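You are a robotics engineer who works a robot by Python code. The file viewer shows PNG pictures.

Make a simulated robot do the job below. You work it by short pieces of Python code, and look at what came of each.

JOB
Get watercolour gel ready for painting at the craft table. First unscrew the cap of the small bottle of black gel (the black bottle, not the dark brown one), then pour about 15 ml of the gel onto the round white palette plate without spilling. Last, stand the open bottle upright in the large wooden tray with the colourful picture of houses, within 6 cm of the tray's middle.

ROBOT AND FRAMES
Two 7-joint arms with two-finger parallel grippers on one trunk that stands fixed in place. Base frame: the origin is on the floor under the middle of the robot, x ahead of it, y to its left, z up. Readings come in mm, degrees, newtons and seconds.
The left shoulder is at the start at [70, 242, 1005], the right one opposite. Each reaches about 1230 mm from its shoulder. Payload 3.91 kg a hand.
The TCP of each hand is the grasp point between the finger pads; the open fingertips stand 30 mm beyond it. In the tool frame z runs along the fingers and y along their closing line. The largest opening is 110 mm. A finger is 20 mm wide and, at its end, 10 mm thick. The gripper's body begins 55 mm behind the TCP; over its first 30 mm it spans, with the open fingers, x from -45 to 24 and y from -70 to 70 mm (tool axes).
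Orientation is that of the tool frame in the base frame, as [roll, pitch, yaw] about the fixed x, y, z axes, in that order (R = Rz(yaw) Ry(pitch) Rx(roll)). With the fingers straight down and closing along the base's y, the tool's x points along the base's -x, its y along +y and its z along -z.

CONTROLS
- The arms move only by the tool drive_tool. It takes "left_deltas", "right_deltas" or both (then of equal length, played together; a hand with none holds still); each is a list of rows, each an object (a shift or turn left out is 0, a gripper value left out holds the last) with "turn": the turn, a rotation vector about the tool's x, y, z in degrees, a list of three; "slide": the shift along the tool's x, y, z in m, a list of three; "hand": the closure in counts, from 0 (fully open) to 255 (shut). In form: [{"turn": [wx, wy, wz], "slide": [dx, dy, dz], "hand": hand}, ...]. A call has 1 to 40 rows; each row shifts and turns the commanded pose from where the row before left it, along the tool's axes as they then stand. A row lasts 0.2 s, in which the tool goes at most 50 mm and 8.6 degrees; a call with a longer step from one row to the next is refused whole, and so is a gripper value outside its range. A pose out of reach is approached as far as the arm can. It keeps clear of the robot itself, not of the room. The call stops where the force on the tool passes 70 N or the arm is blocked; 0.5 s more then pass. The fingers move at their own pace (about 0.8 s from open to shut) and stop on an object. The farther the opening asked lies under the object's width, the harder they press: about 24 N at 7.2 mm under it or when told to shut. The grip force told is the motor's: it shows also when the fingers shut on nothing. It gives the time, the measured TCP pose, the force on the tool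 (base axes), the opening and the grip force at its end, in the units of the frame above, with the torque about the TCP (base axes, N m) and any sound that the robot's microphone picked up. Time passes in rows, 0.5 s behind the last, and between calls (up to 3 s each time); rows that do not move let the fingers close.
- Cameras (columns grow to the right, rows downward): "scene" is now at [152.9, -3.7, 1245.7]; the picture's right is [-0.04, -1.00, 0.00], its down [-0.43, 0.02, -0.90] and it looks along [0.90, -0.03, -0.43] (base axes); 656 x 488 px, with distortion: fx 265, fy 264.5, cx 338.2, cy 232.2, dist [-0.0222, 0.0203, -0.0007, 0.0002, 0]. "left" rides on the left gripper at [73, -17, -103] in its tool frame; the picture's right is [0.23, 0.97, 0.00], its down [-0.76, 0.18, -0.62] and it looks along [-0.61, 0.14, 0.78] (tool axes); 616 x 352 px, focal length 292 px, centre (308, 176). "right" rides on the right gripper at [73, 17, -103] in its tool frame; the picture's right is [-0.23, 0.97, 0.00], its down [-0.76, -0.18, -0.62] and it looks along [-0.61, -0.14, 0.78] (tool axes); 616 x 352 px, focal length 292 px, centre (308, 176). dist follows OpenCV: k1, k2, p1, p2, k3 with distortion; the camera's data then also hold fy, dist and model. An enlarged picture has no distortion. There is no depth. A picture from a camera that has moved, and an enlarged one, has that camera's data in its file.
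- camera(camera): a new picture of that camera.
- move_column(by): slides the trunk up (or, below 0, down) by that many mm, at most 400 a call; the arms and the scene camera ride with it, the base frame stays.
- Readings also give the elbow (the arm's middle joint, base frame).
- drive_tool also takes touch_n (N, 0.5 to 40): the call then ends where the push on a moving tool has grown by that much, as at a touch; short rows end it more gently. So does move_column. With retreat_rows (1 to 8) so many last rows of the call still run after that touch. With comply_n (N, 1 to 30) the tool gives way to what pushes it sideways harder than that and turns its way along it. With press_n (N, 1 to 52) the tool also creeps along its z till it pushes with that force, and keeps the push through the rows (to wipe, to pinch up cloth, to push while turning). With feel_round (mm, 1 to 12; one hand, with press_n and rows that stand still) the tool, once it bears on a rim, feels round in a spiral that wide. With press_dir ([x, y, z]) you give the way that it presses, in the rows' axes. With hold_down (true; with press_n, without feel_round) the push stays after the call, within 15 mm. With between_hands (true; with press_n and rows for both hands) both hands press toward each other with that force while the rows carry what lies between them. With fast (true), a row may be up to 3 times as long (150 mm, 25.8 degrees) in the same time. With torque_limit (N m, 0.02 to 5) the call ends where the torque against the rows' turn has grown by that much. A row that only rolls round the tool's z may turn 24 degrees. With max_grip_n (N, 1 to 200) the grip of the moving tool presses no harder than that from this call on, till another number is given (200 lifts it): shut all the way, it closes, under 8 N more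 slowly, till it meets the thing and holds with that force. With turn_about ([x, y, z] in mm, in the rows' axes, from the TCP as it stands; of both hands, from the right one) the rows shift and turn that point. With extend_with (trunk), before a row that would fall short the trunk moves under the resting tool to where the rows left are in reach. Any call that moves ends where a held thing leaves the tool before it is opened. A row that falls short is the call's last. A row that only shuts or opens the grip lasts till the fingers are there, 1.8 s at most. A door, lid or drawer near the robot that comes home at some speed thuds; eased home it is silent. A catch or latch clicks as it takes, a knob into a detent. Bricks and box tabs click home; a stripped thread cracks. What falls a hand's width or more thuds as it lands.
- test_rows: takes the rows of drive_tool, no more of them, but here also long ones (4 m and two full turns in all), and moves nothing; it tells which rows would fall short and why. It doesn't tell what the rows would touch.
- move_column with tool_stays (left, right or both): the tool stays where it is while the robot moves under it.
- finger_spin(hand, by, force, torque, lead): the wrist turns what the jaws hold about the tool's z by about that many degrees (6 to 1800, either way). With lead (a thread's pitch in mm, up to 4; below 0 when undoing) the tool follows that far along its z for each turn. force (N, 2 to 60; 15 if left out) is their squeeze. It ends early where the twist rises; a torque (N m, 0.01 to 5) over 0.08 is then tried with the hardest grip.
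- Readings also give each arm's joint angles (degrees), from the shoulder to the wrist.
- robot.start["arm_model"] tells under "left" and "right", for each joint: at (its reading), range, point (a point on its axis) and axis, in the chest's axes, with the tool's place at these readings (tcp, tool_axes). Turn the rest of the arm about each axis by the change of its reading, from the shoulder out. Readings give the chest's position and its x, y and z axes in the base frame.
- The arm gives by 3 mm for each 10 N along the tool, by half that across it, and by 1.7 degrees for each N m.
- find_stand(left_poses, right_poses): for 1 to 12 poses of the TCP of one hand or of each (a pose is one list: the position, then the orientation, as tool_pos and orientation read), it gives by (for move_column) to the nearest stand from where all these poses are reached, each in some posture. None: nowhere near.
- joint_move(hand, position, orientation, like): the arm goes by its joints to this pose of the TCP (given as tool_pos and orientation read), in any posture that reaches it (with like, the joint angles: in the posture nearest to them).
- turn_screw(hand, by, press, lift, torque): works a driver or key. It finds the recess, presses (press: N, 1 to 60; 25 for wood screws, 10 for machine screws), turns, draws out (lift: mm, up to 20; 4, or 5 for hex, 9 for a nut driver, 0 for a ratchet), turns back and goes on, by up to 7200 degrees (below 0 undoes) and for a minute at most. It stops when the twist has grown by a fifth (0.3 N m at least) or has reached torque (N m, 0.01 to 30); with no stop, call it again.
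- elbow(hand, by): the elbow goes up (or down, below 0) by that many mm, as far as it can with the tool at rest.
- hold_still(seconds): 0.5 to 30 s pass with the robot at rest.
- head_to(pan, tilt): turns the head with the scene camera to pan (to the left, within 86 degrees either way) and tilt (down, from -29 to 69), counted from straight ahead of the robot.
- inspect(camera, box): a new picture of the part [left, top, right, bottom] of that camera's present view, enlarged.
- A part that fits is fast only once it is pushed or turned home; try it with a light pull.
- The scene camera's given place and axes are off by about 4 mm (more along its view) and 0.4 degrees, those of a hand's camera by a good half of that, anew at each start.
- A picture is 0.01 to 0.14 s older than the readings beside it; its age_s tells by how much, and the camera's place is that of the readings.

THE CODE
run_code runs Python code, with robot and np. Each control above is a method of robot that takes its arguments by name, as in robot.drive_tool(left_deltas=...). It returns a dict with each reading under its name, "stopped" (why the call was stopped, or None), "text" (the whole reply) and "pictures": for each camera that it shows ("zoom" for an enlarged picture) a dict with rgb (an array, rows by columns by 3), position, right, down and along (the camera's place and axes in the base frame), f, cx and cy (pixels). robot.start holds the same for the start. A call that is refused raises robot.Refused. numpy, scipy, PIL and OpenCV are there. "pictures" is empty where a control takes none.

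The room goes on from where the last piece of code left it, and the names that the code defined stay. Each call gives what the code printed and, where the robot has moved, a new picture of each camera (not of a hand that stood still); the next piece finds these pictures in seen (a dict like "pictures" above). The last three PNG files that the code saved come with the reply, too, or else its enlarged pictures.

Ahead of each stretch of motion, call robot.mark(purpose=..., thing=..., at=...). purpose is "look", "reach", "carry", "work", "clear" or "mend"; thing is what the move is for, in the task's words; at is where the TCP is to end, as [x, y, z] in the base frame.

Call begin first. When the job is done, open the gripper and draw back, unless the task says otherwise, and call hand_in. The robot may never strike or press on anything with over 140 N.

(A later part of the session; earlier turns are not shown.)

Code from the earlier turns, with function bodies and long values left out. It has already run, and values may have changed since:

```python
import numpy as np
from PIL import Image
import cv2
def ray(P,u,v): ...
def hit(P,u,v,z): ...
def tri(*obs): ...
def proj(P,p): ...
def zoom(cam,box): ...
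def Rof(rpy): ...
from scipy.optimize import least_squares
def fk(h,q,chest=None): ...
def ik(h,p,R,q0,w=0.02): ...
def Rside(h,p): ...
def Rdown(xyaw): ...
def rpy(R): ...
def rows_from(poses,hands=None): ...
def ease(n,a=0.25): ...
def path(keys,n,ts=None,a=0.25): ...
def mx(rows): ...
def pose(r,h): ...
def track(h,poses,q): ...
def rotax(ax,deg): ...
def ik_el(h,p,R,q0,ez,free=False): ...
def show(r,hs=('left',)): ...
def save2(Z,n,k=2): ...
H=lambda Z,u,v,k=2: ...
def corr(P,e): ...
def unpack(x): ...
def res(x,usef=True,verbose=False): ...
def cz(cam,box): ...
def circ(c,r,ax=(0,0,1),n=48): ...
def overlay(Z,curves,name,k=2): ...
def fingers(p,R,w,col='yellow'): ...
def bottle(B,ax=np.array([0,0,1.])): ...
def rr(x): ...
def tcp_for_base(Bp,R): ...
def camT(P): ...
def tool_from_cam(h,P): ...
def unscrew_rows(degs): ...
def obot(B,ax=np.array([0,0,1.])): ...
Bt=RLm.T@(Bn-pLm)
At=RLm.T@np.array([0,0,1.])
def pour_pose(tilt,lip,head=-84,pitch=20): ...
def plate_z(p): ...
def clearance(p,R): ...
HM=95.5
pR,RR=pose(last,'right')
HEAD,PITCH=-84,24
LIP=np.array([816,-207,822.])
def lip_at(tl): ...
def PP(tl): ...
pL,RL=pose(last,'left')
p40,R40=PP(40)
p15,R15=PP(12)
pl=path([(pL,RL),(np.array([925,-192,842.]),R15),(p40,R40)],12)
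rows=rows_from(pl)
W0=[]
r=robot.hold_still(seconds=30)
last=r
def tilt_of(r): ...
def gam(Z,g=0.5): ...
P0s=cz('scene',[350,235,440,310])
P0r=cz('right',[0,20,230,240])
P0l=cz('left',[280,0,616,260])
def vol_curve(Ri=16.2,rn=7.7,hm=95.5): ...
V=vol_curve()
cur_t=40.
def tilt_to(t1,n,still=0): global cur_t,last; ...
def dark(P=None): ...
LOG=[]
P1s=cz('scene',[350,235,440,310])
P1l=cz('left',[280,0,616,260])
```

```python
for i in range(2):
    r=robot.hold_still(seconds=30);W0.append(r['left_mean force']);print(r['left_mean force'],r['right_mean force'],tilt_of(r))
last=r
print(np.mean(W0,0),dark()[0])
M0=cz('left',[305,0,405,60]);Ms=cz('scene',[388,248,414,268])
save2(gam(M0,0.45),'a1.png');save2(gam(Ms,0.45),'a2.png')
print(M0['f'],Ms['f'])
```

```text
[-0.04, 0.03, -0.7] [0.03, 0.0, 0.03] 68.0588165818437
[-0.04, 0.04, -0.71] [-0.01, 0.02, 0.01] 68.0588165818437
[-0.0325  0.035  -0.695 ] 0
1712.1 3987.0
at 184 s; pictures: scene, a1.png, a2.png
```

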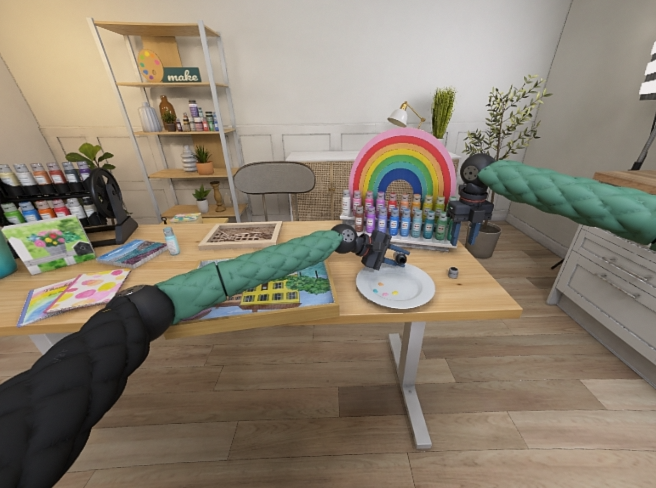

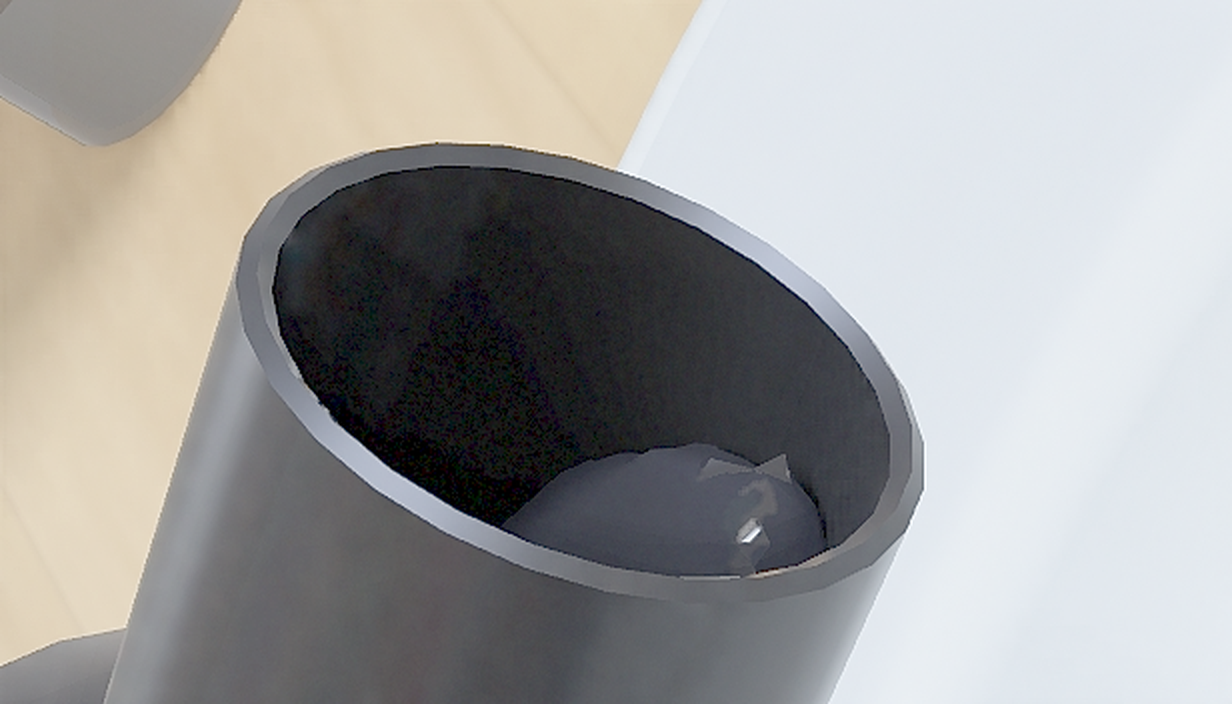

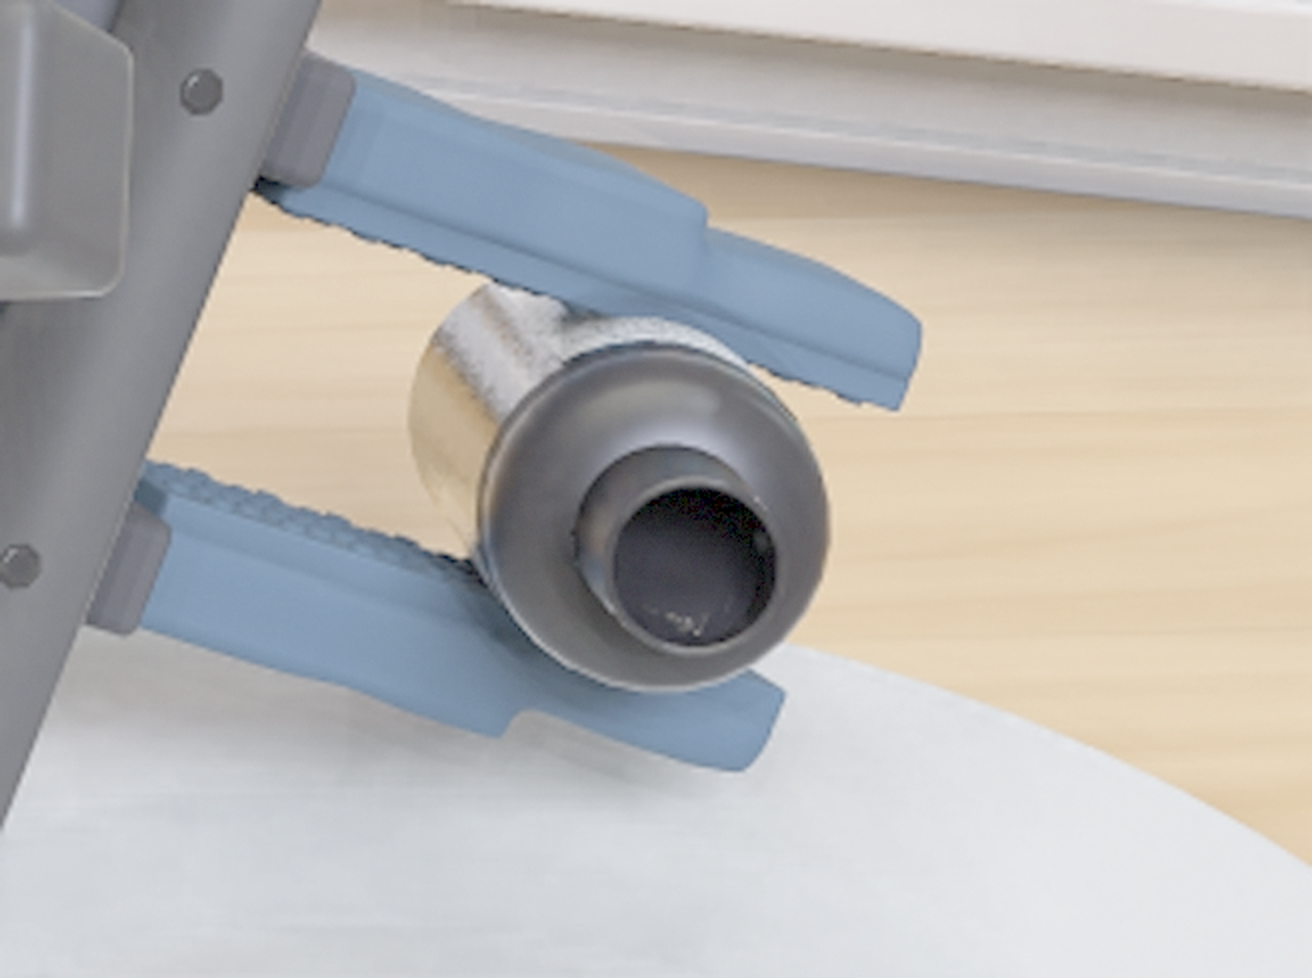

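```python
tilt_to(75,5);frames=[]
for i in range(4):
    d,P=dark();frames.append(P['rgb']);print(d)
    r=robot.hold_still(seconds=1.0);print(r['time'],tilt_of(r))
    if d>9000: break
last=r
Image.fromarray(np.vstack([np.hstack(frames[:2]),np.hstack(frames[-2:])])).save('a2.png')
P1s=cz('scene',[350,235,440,310]);P1l=cz('left',[280,0,616,260])
save2(gam(P1s,0.7),'a1.png');save2(gam(P1l,0.6),'a3.png')
```

```text
53
187.1 74.86655986224629
1986
189.1 74.86655986224629
2903
191.3 74.86655986224629
3803
193.3 74.86655986224629
at 195 s; pictures: scene, left, a2.png, a1.png, a3.png
```

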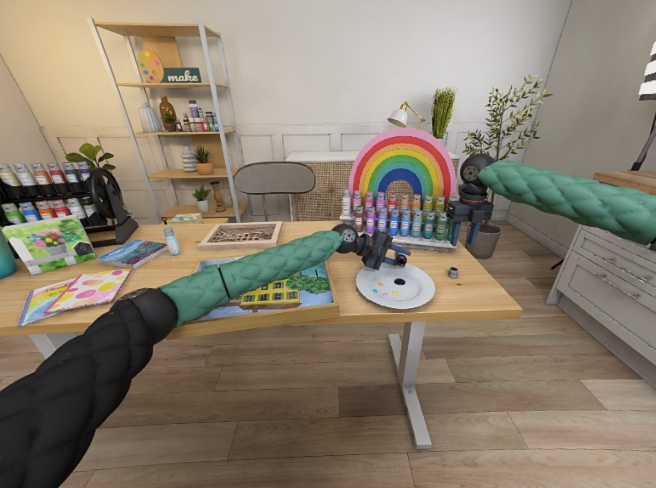

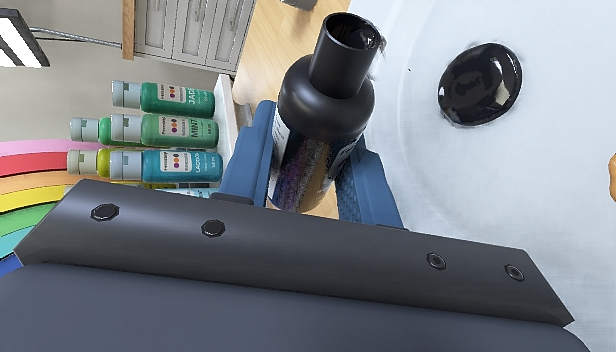

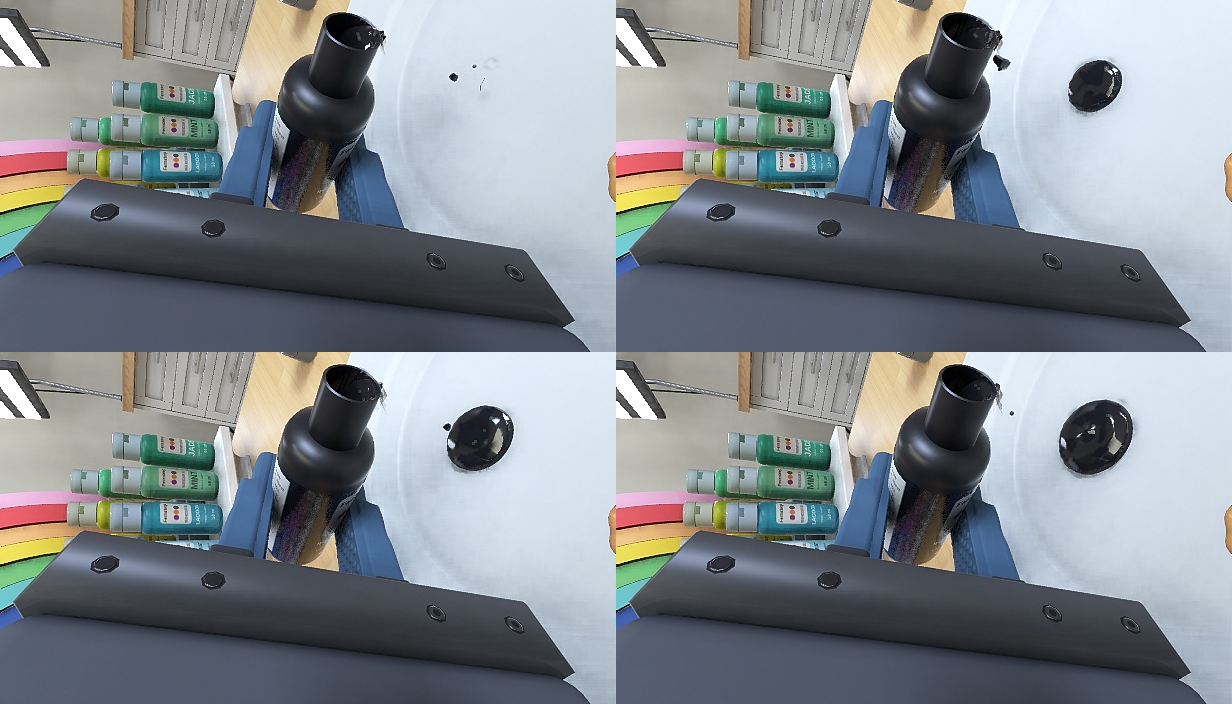

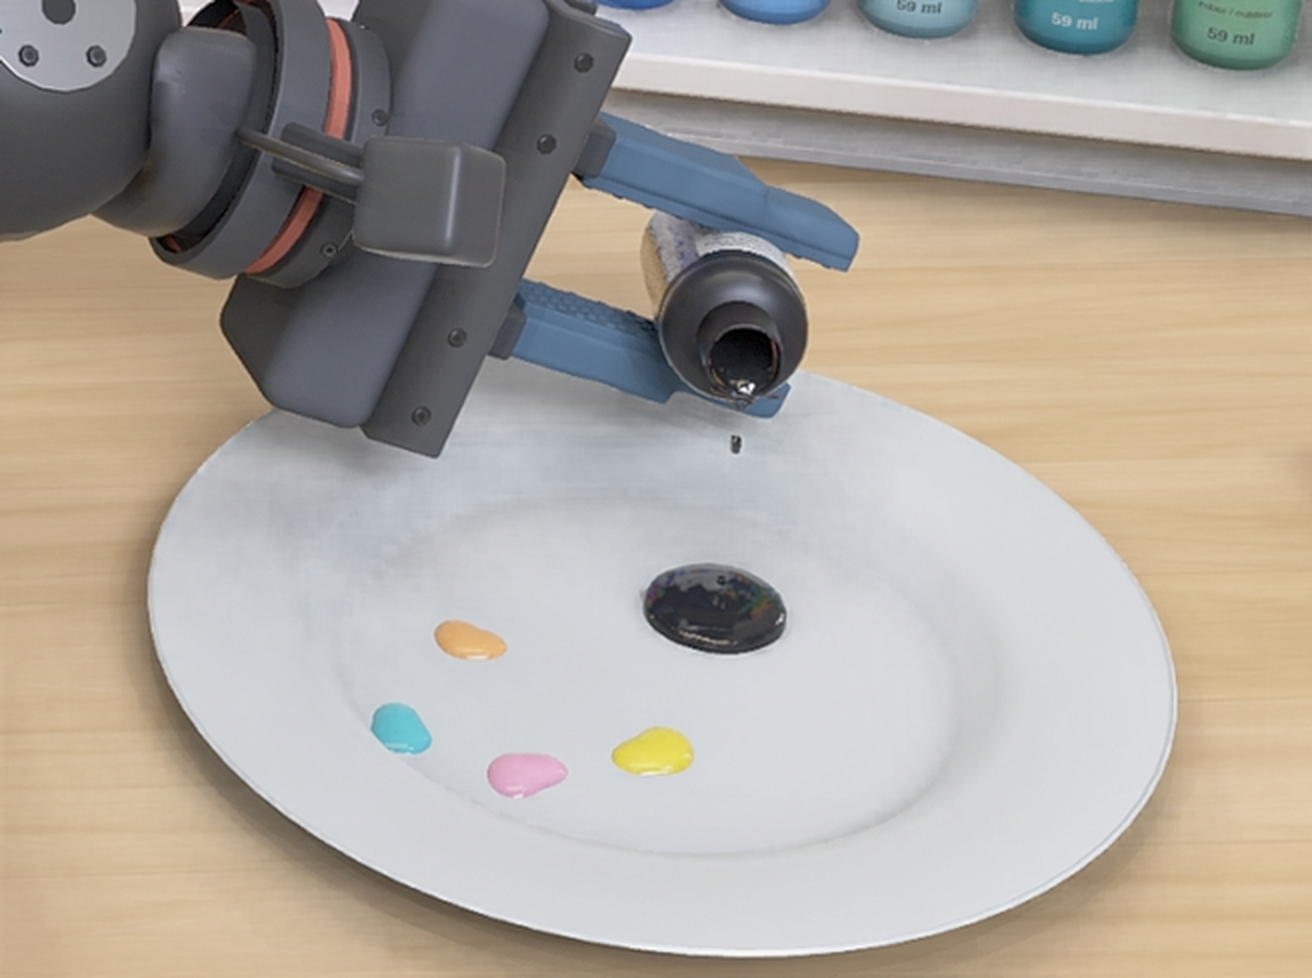

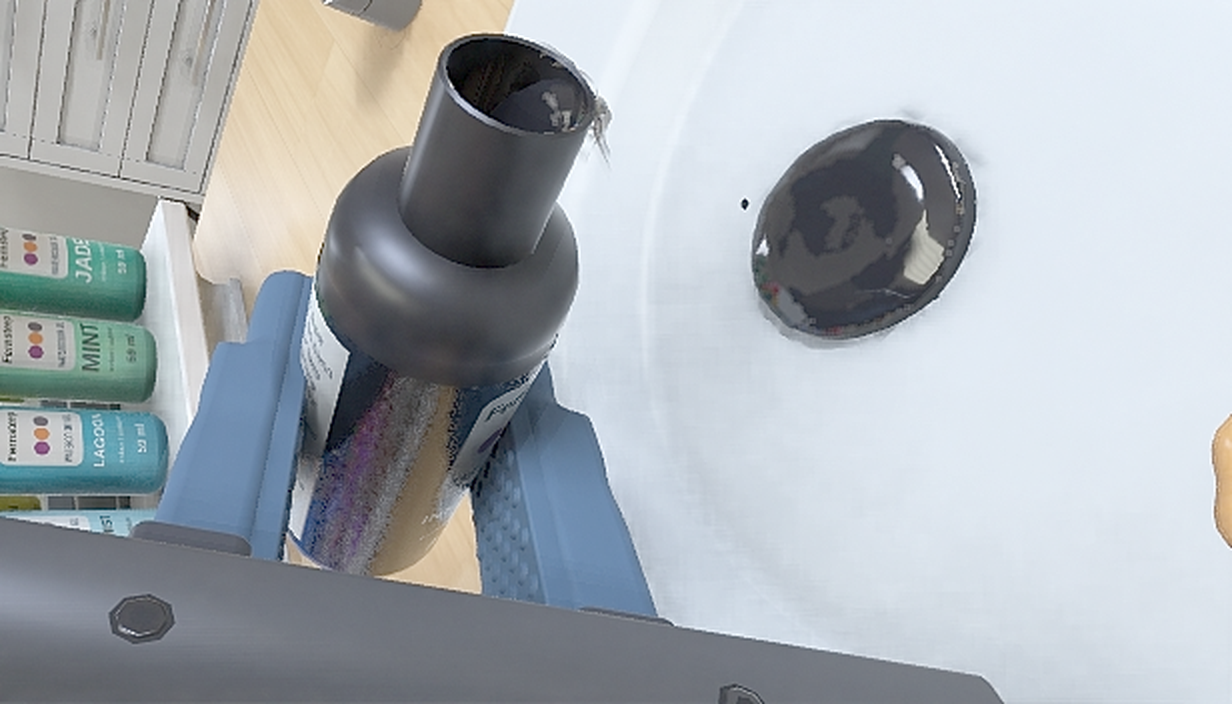

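```python
from scipy import ndimage as ndi
ZP=760.5
def puddle(Z,seed,z=ZP+2,thr=120,ret=False):
    a=Z['rgb'].astype(int).max(2)<thr
    a=ndi.binary_opening(ndi.binary_fill_holes(ndi.binary_closing(a,iterations=2)),iterations=4)
    lab,n=ndi.label(a);u,v=proj(Z,seed);l=lab[int(v),int(u)]
    if l==0: return None
    m=(lab==l).astype(np.uint8);c=max(cv2.findContours(m,cv2.RETR_EXTERNAL,cv2.CHAIN_APPROX_NONE)[0],key=len)[:,0]
    c=cv2.convexHull(c)[:,0]
    pts=np.array([hit(Z,u,v,z)[:2] for u,v in c],np.float32)
    if ret: return pts
    (cx,cy),(d1,d2),an=cv2.fitEllipse(pts);A=cv2.contourArea(pts)
    return dict(c=(round(cx,1),round(cy,1)),d=(round(d1,1),round(d2,1)),A=round(A))
seed=np.array([823,-207,763.])
print(hit(*H(P1s,715,607),763),puddle(P1s,seed),puddle(P1l,seed))
tilt_to(79,3)
for i in range(5):
    Zs=cz('scene',[365,250,435,302]);print(puddle(Zs,seed))
    r=robot.hold_still(seconds=2.0);print(r['time'],tilt_of(r))
last=r
P1s=cz('scene',[365,250,435,302]);P1l=cz('left',[280,0,616,260]);P1r=cz('right',[20,50,200,200])
print(puddle(P1s,seed),puddle(P1l,seed),puddle(P1r,seed))
save2(gam(P1s,0.7),'a1.png');save2(gam(P1l,0.6),'a3.png');save2(gam(P1r,0.7),'a2.png')
```

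```text
[ 819.21151486 -208.17662862  763.        ] {'c': (819.4, -208.1), 'd': (33.2, 35.4), 'A': 907} {'c': (820.9, -210.0), 'd': (34.1, 34.9), 'A': 923}
{'c': (820.0, -208.4), 'd': (39.2, 42.2), 'A': 1289}
203.2 79.0053540353866
{'c': (818.9, -209.0), 'd': (45.6, 47.6), 'A': 1686}
206.3 79.0053540353866
{'c': (818.6, -209.3), 'd': (49.0, 51.6), 'A': 1961}
209.3 79.0053540353866
{'c': (818.2, -209.4), 'd': (52.2, 54.0), 'A': 2193}
212.3 79.0053540353866
{'c': (818.4, -209.0), 'd': (53.6, 55.3), 'A': 2304}
215.6 79.0053540353866
{'c': (818.3, -209.1), 'd': (55.1, 56.3), 'A': 2421} {'c': (821.2, -211.4), 'd': (56.0, 56.4), 'A': 2448} {'c': (823.0, -206.9), 'd': (55.4, 56.4), 'A': 2443}
at 216 s; pictures: scene, left, a1.png, a3.png, a2.png
```

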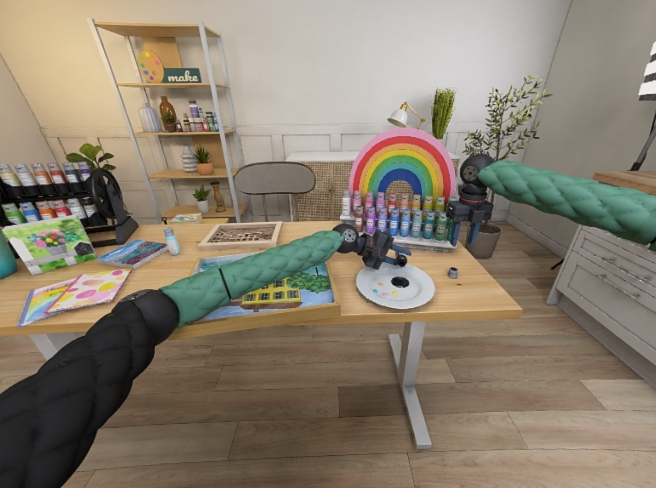

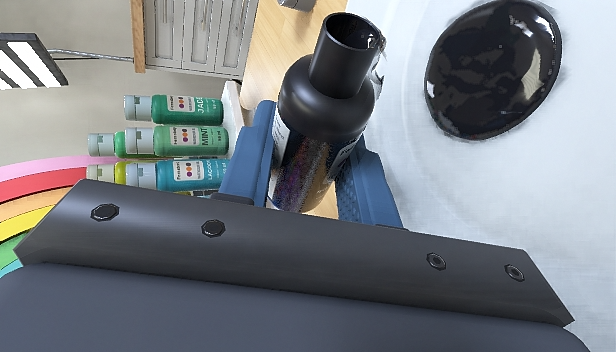

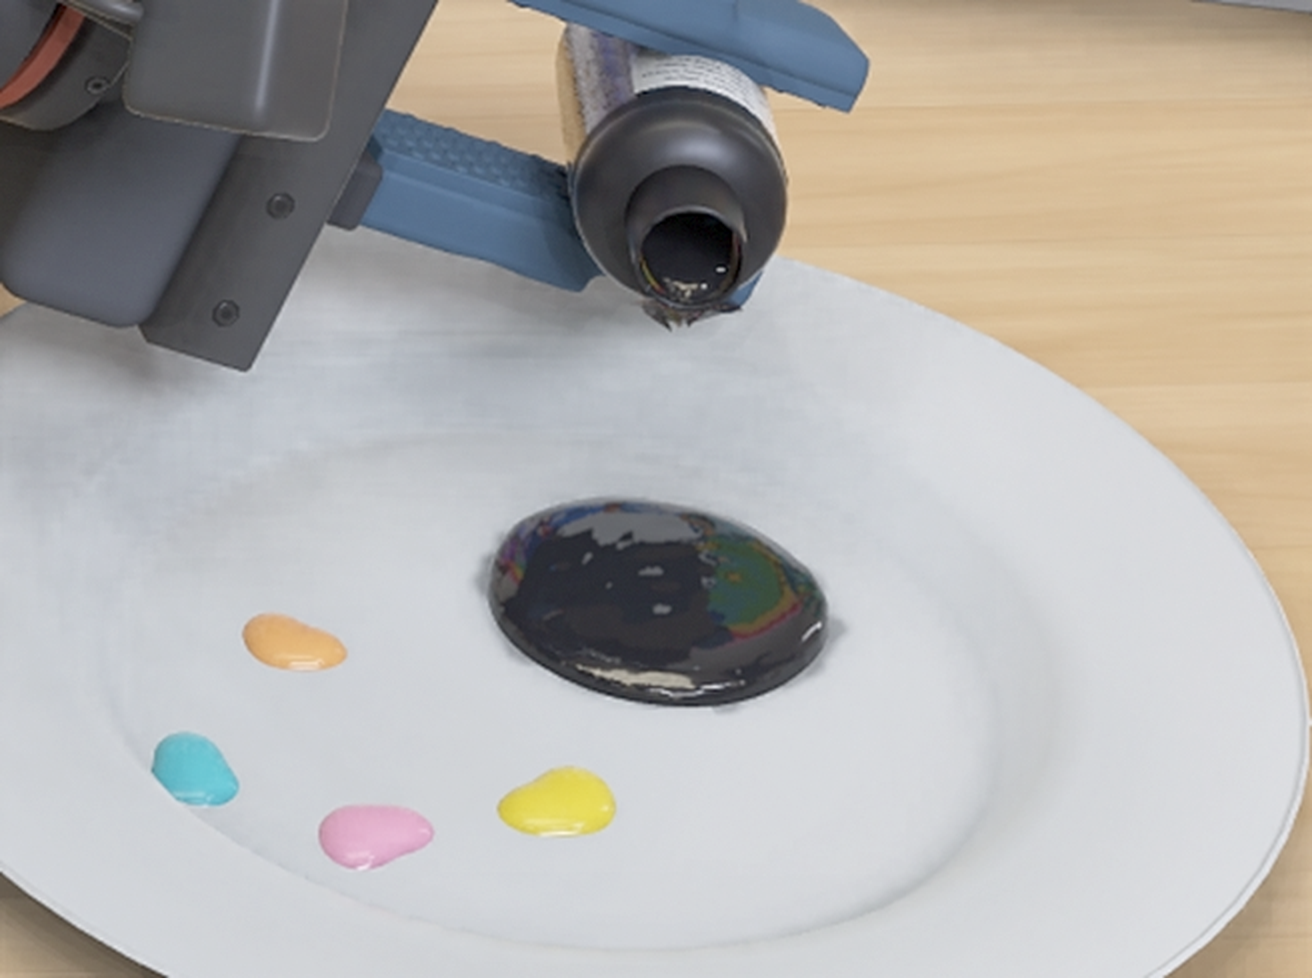

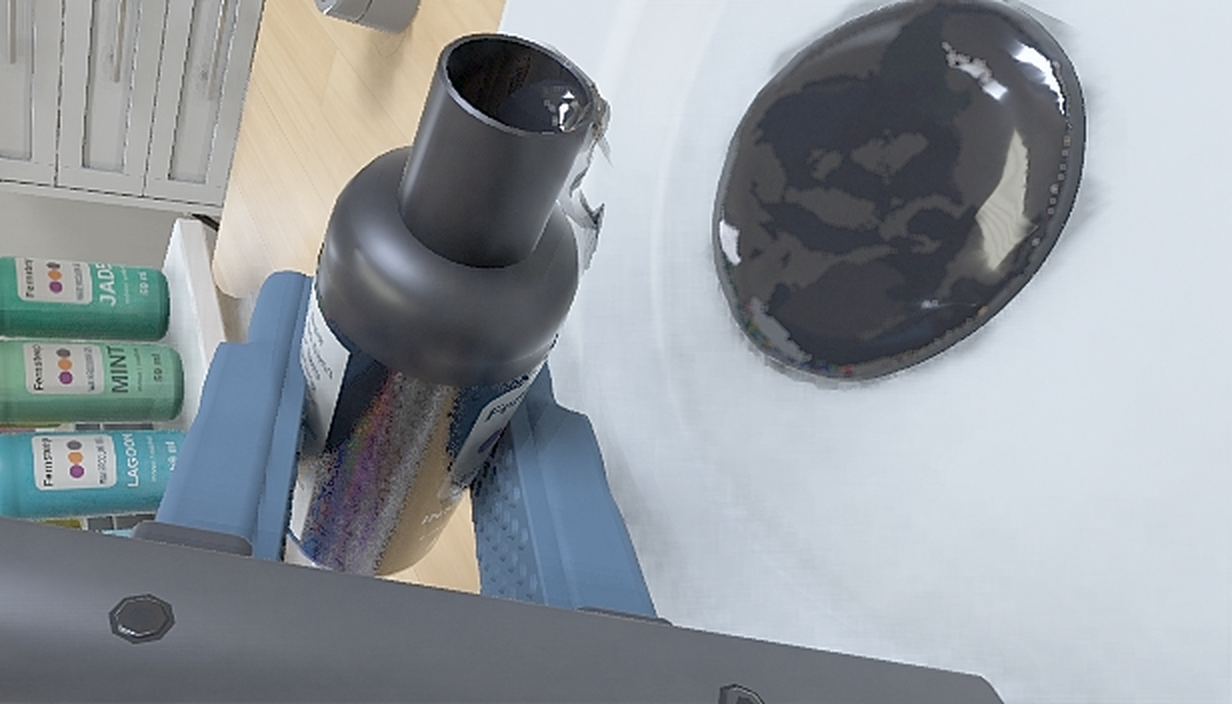

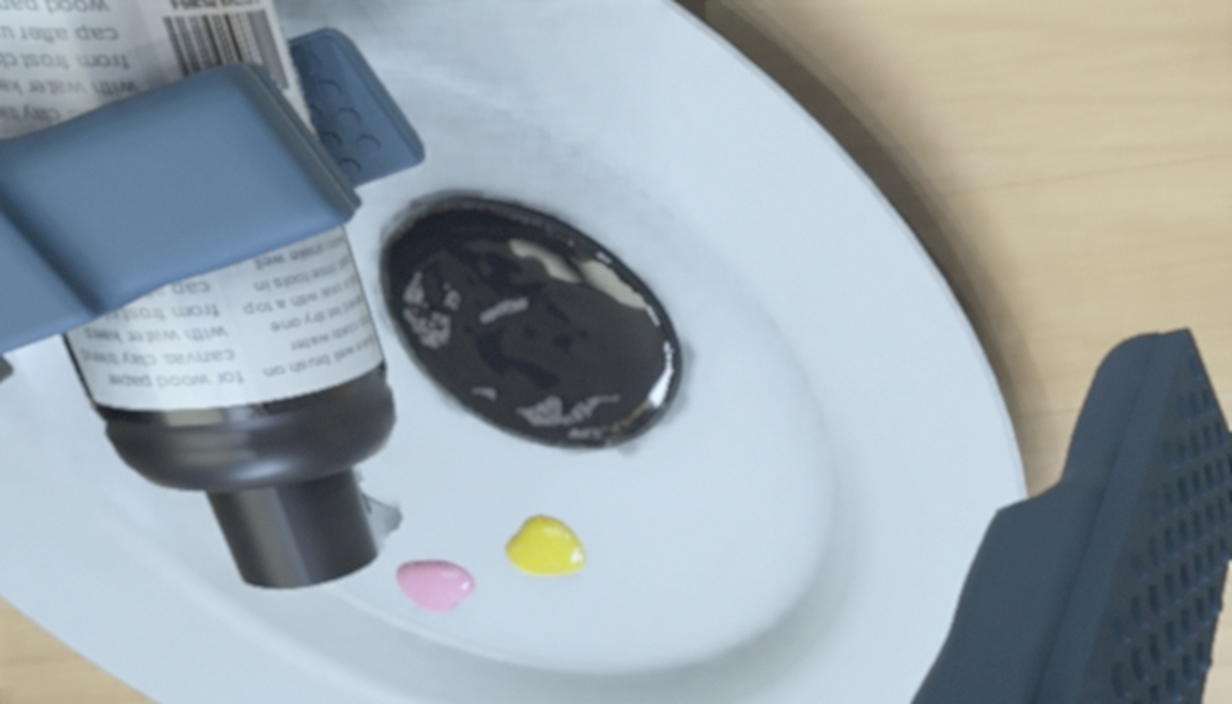

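```python
W1=[]
for i in range(2):
    r=robot.hold_still(seconds=30);W1.append(r['left_mean force']);print(r['time'],r['left_mean force'],r['right_mean force'],tilt_of(r))
    Zs=cz('scene',[365,250,435,302]);print(puddle(Zs,seed))
last=r
P1s=cz('scene',[380,255,425,295]);P1l=cz('left',[280,0,616,260]);M1=cz('left',[305,0,445,100])
save2(gam(P1s,0.7),'a1.png');save2(gam(P1l,0.6),'a3.png');save2(gam(M1,0.5),'a2.png')
```

```text
245.6 [-0.01, 0.0, -0.15] [0.01, -0.02, 0.0] 79.0053540353866
{'c': (818.4, -209.3), 'd': (54.8, 56.2), 'A': 2405}
275.6 [0.01, 0.0, -0.09] [-0.01, 0.03, 0.02] 79.0053540353866
{'c': (818.3, -209.3), 'd': (54.7, 56.1), 'A': 2403}
at 276 s; pictures: scene, a1.png, a3.png, a2.png
```

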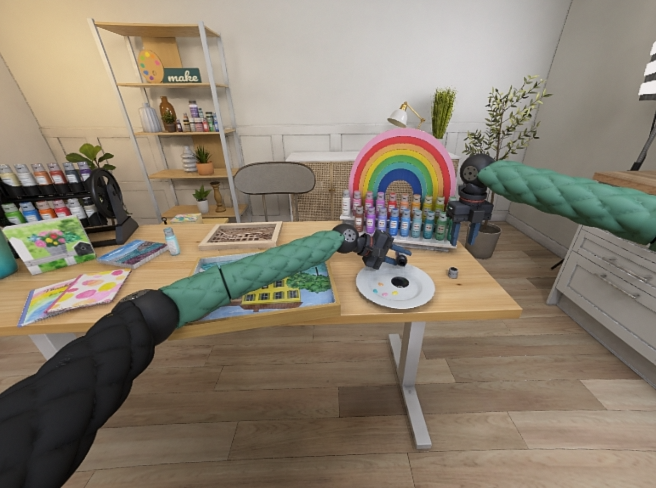

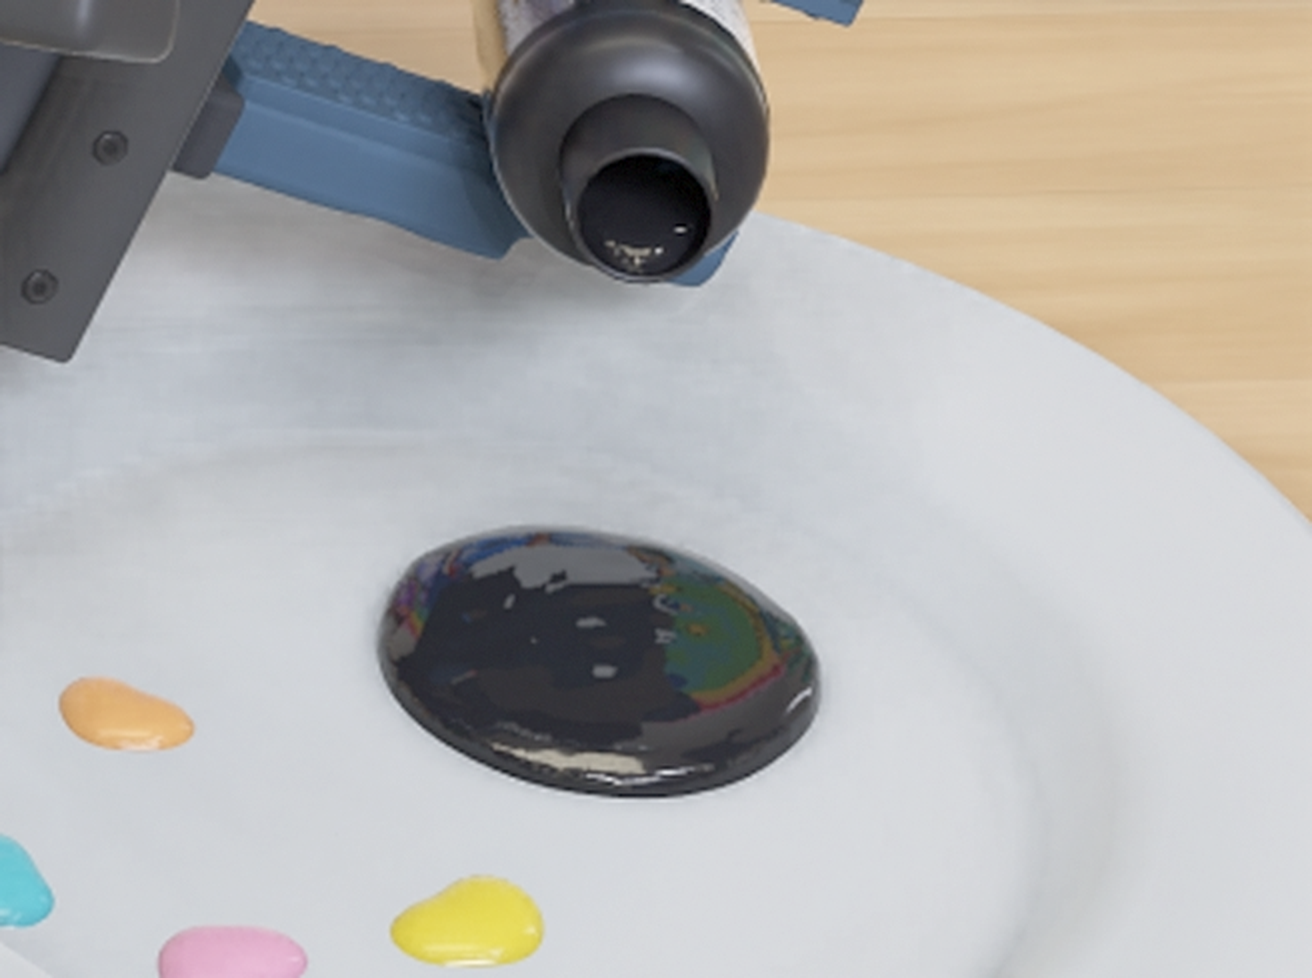

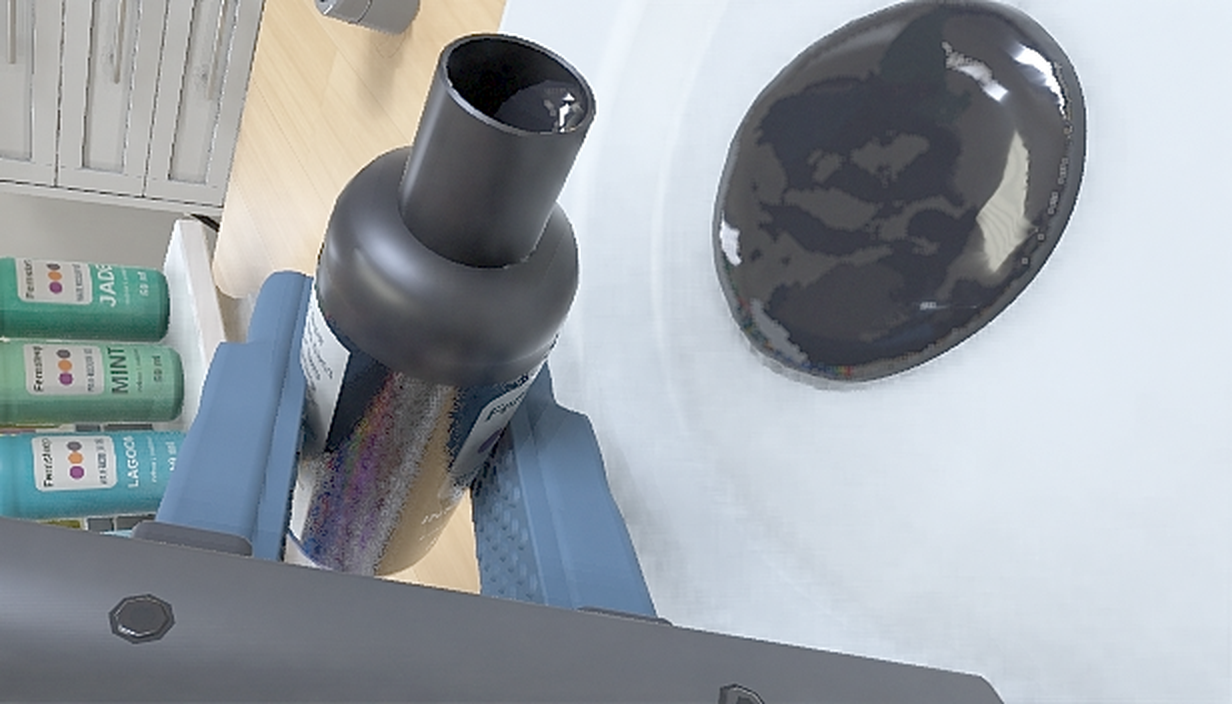

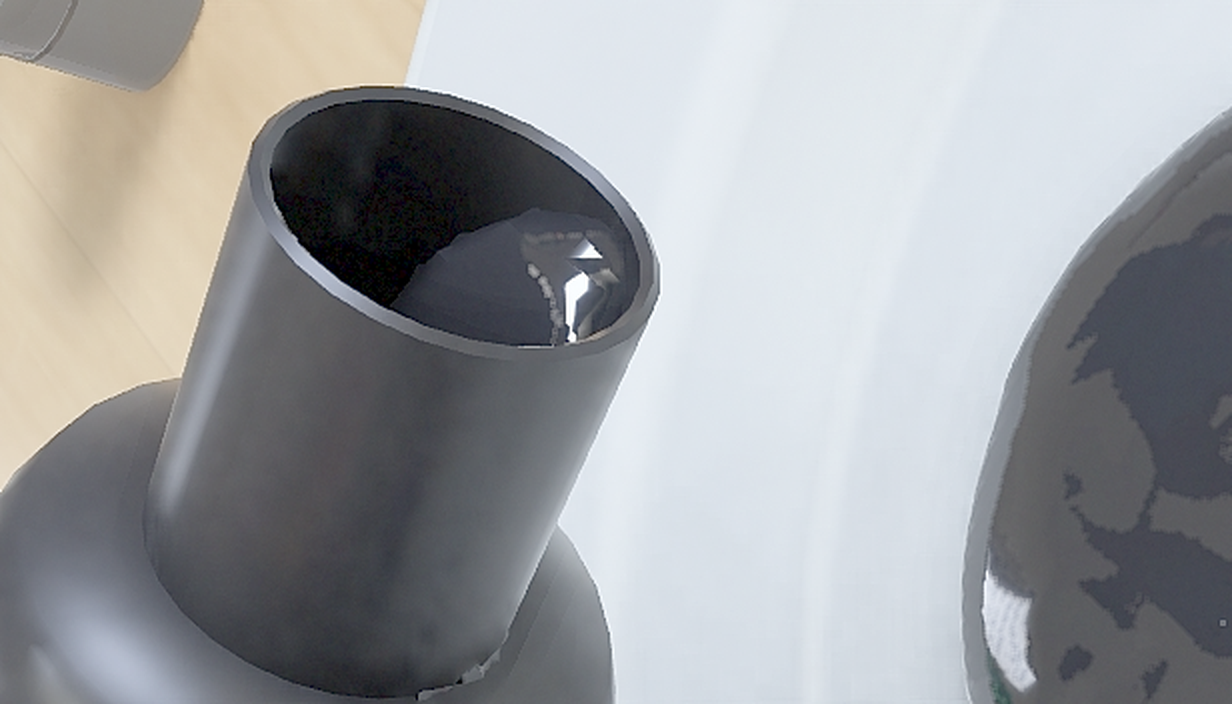

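```python
def fit_mouth(Z,pts,R,guess):
    a=R@At
    def f(c):
        out=[]
        for u,v in pts:
            o,d=ray(*H(Z,u,v));p=o+d*((c[:3]-o)@a)/(d@a);out.append(np.linalg.norm(p-c[:3])-8.7)
        return out
    s=least_squares(f,guess);return s.x,np.round(s.fun,2)
def level_pts(Z,c,a,pts,rn=7.8):
    dn=np.array([0,0,-1.]);dn=dn-a*(dn@a);dn/=np.linalg.norm(dn);lip=c+dn*rn;out=[]
    for u,v in pts:
        o,d=ray(*H(Z,u,v));op=(o-c)-a*((o-c)@a);dp=d-a*(d@a)
        A,Bq,Cq=dp@dp,2*op@dp,op@op-rn*rn;t=(-Bq+np.sqrt(max(Bq*Bq-4*A*Cq,0)))/(2*A);p=o+d*t
        out.append((round((p-c)@a,1),round(p[2]-lip[2],2)))
    return out
for Z,tl,rim,lv in [(M0,68.06,[(237,285),(300,180),(450,142),(620,172),(780,260),(923,460),(880,560),(720,602),(500,560),(330,455)],[(505,525),(560,470),(620,452),(700,445),(790,480),(825,530)]),
                    (M1,79.0,[(249,165),(290,108),(400,86),(520,115),(610,180),(660,270),(630,335),(530,360),(400,335),(295,265)],[(390,308),(420,265),(460,235),(535,210),(590,218),(625,245),(635,290)])]:
    p,R=PP(tl);g=p+R@(Bt+At*HM);c,e=fit_mouth(Z,rim,R,g);a=R@At
    print(tl,c.round(1),g.round(1),e);print(level_pts(Z,c,a,lv))
def Vlev(t,dl,Ri=16.1,rn=7.8,hm=95.5):
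    g=np.arange(-17,17.01,0.25);zz=np.arange(1.25,hm,0.5)
    rz=np.interp(zz,[1,4,71,75,77.3,77.5,hm],[Ri-3,Ri,Ri,Ri-2.5,rn+1,rn,rn])
    w=2*np.sqrt(np.clip(rz[:,None]**2-g[None,:]**2,0,None));t=np.radians(t)
    h=(zz[:,None]-hm)*np.cos(t)+(g[None,:]+rn)*np.sin(t)-dl
    return round((w*np.clip(0.5-h/0.3,0,1)).sum()*0.125/1000,1)
for t in (68.06,75,79,80,81,82): print(t,[Vlev(t,d) for d in (-2,-1,0,1,2,3,4)])
print(clearance(*pose(last,'left')),last['left_elbow'],last['left_torque'])
```

```text
68.06 [ 815.4 -207.5  842.7] [ 819.  -207.4  841.3] [-0.1  -0.08  0.13  0.16 -0.2  -0.05  0.08 -0.02  0.07 -0.01]
[(np.float64(-9.4), np.float64(0.47)), (np.float64(-7.4), np.float64(0.51)), (np.float64(-6.2), np.float64(-0.03)), (np.float64(-4.8), np.float64(-0.7)), (np.float64(-3.7), np.float64(-1.3)), (np.float64(-3.5), np.float64(-1.23))]
79.0 [ 814.9 -208.1  833.2] [ 817.5 -207.3  830.6] [-0.09 -0.24  0.01  0.32 -0.06 -0.12 -0.09 -0.07  0.21  0.09]
[(np.float64(-9.4), np.float64(2.91)), (np.float64(-7.1), np.float64(2.8)), (np.float64(-5.1), np.float64(2.16)), (np.float64(-2.6), np.float64(0.81)), (np.float64(-1.3), np.float64(0.0)), (np.float64(-0.7), np.float64(-0.1)), (np.float64(-0.7), np.float64(0.72))]
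68.06 [np.float64(51.5), np.float64(52.9), np.float64(54.3), np.float64(55.6), np.float64(56.8), np.float64(58.0), np.float64(59.0)]
75 [np.float64(41.8), np.float64(44.0), np.float64(46.1), np.float64(48.2), np.float64(50.1), np.float64(52.0), np.float64(53.7)]
79 [np.float64(32.9), np.float64(35.4), np.float64(37.8), np.float64(40.3), np.float64(42.8), np.float64(45.2), np.float64(47.6)]
80 [np.float64(30.6), np.float64(33.0), np.float64(35.5), np.float64(38.0), np.float64(40.5), np.float64(43.0), np.float64(45.5)]
81 [np.float64(28.2), np.float64(30.6), np.float64(33.1), np.float64(35.7), np.float64(38.2), np.float64(40.8), np.float64(43.3)]
82 [np.float64(25.8), np.float64(28.2), np.float64(30.7), np.float64(33.3), np.float64(35.9), np.float64(38.5), np.float64(41.0)]
{'bottle': np.float64(23.1), 'finger': np.float64(15.5), 'body': np.float64(17.7), 'cam': np.float64(103.7)} [575.1, 380.7, 871.7] [-0.01, 0.02, 0.02]
at 276 s; pictures: none, as the robot has not moved
```

```python
tilt_to(81.2,2)
for i in range(6):
    r=robot.hold_still(seconds=3.0)
    Zs=cz('scene',[365,250,435,302]);pd=puddle(Zs,seed);print(r['time'],round(tilt_of(r),2),r['left_mean force'],pd)
    if pd['A']>3700: break
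last=r
P1s=cz('scene',[365,250,435,302]);P1l=cz('left',[280,0,616,260]);M2=cz('left',[305,0,445,100])
save2(gam(P1s,0.7),'a1.png');save2(gam(P1l,0.6),'a3.png');save2(gam(M2,0.5),'a2.png')
```

```text
279.4 81.22 [0.01, 0.07, -0.26] {'c': (818.4, -209.2), 'd': (54.8, 56.3), 'A': 2407}
282.4 81.22 [-0.11, 0.11, -0.17] {'c': (818.4, -209.3), 'd': (54.7, 56.2), 'A': 2405}
285.4 81.22 [-0.11, -0.08, -0.21] {'c': (818.4, -209.3), 'd': (54.7, 56.2), 'A': 2405}
288.4 81.22 [-0.08, -0.02, -0.06] {'c': (818.4, -209.3), 'd': (54.8, 56.2), 'A': 2406}
291.4 81.22 [-0.05, 0.01, -0.12] {'c': (818.4, -209.2), 'd': (54.7, 56.2), 'A': 2406}
294.4 81.22 [-0.02, -0.11, -0.08] {'c': (818.4, -209.2), 'd': (54.8, 56.2), 'A': 2404}
at 294 s; pictures: scene, a1.png, a3.png, a2.png
```

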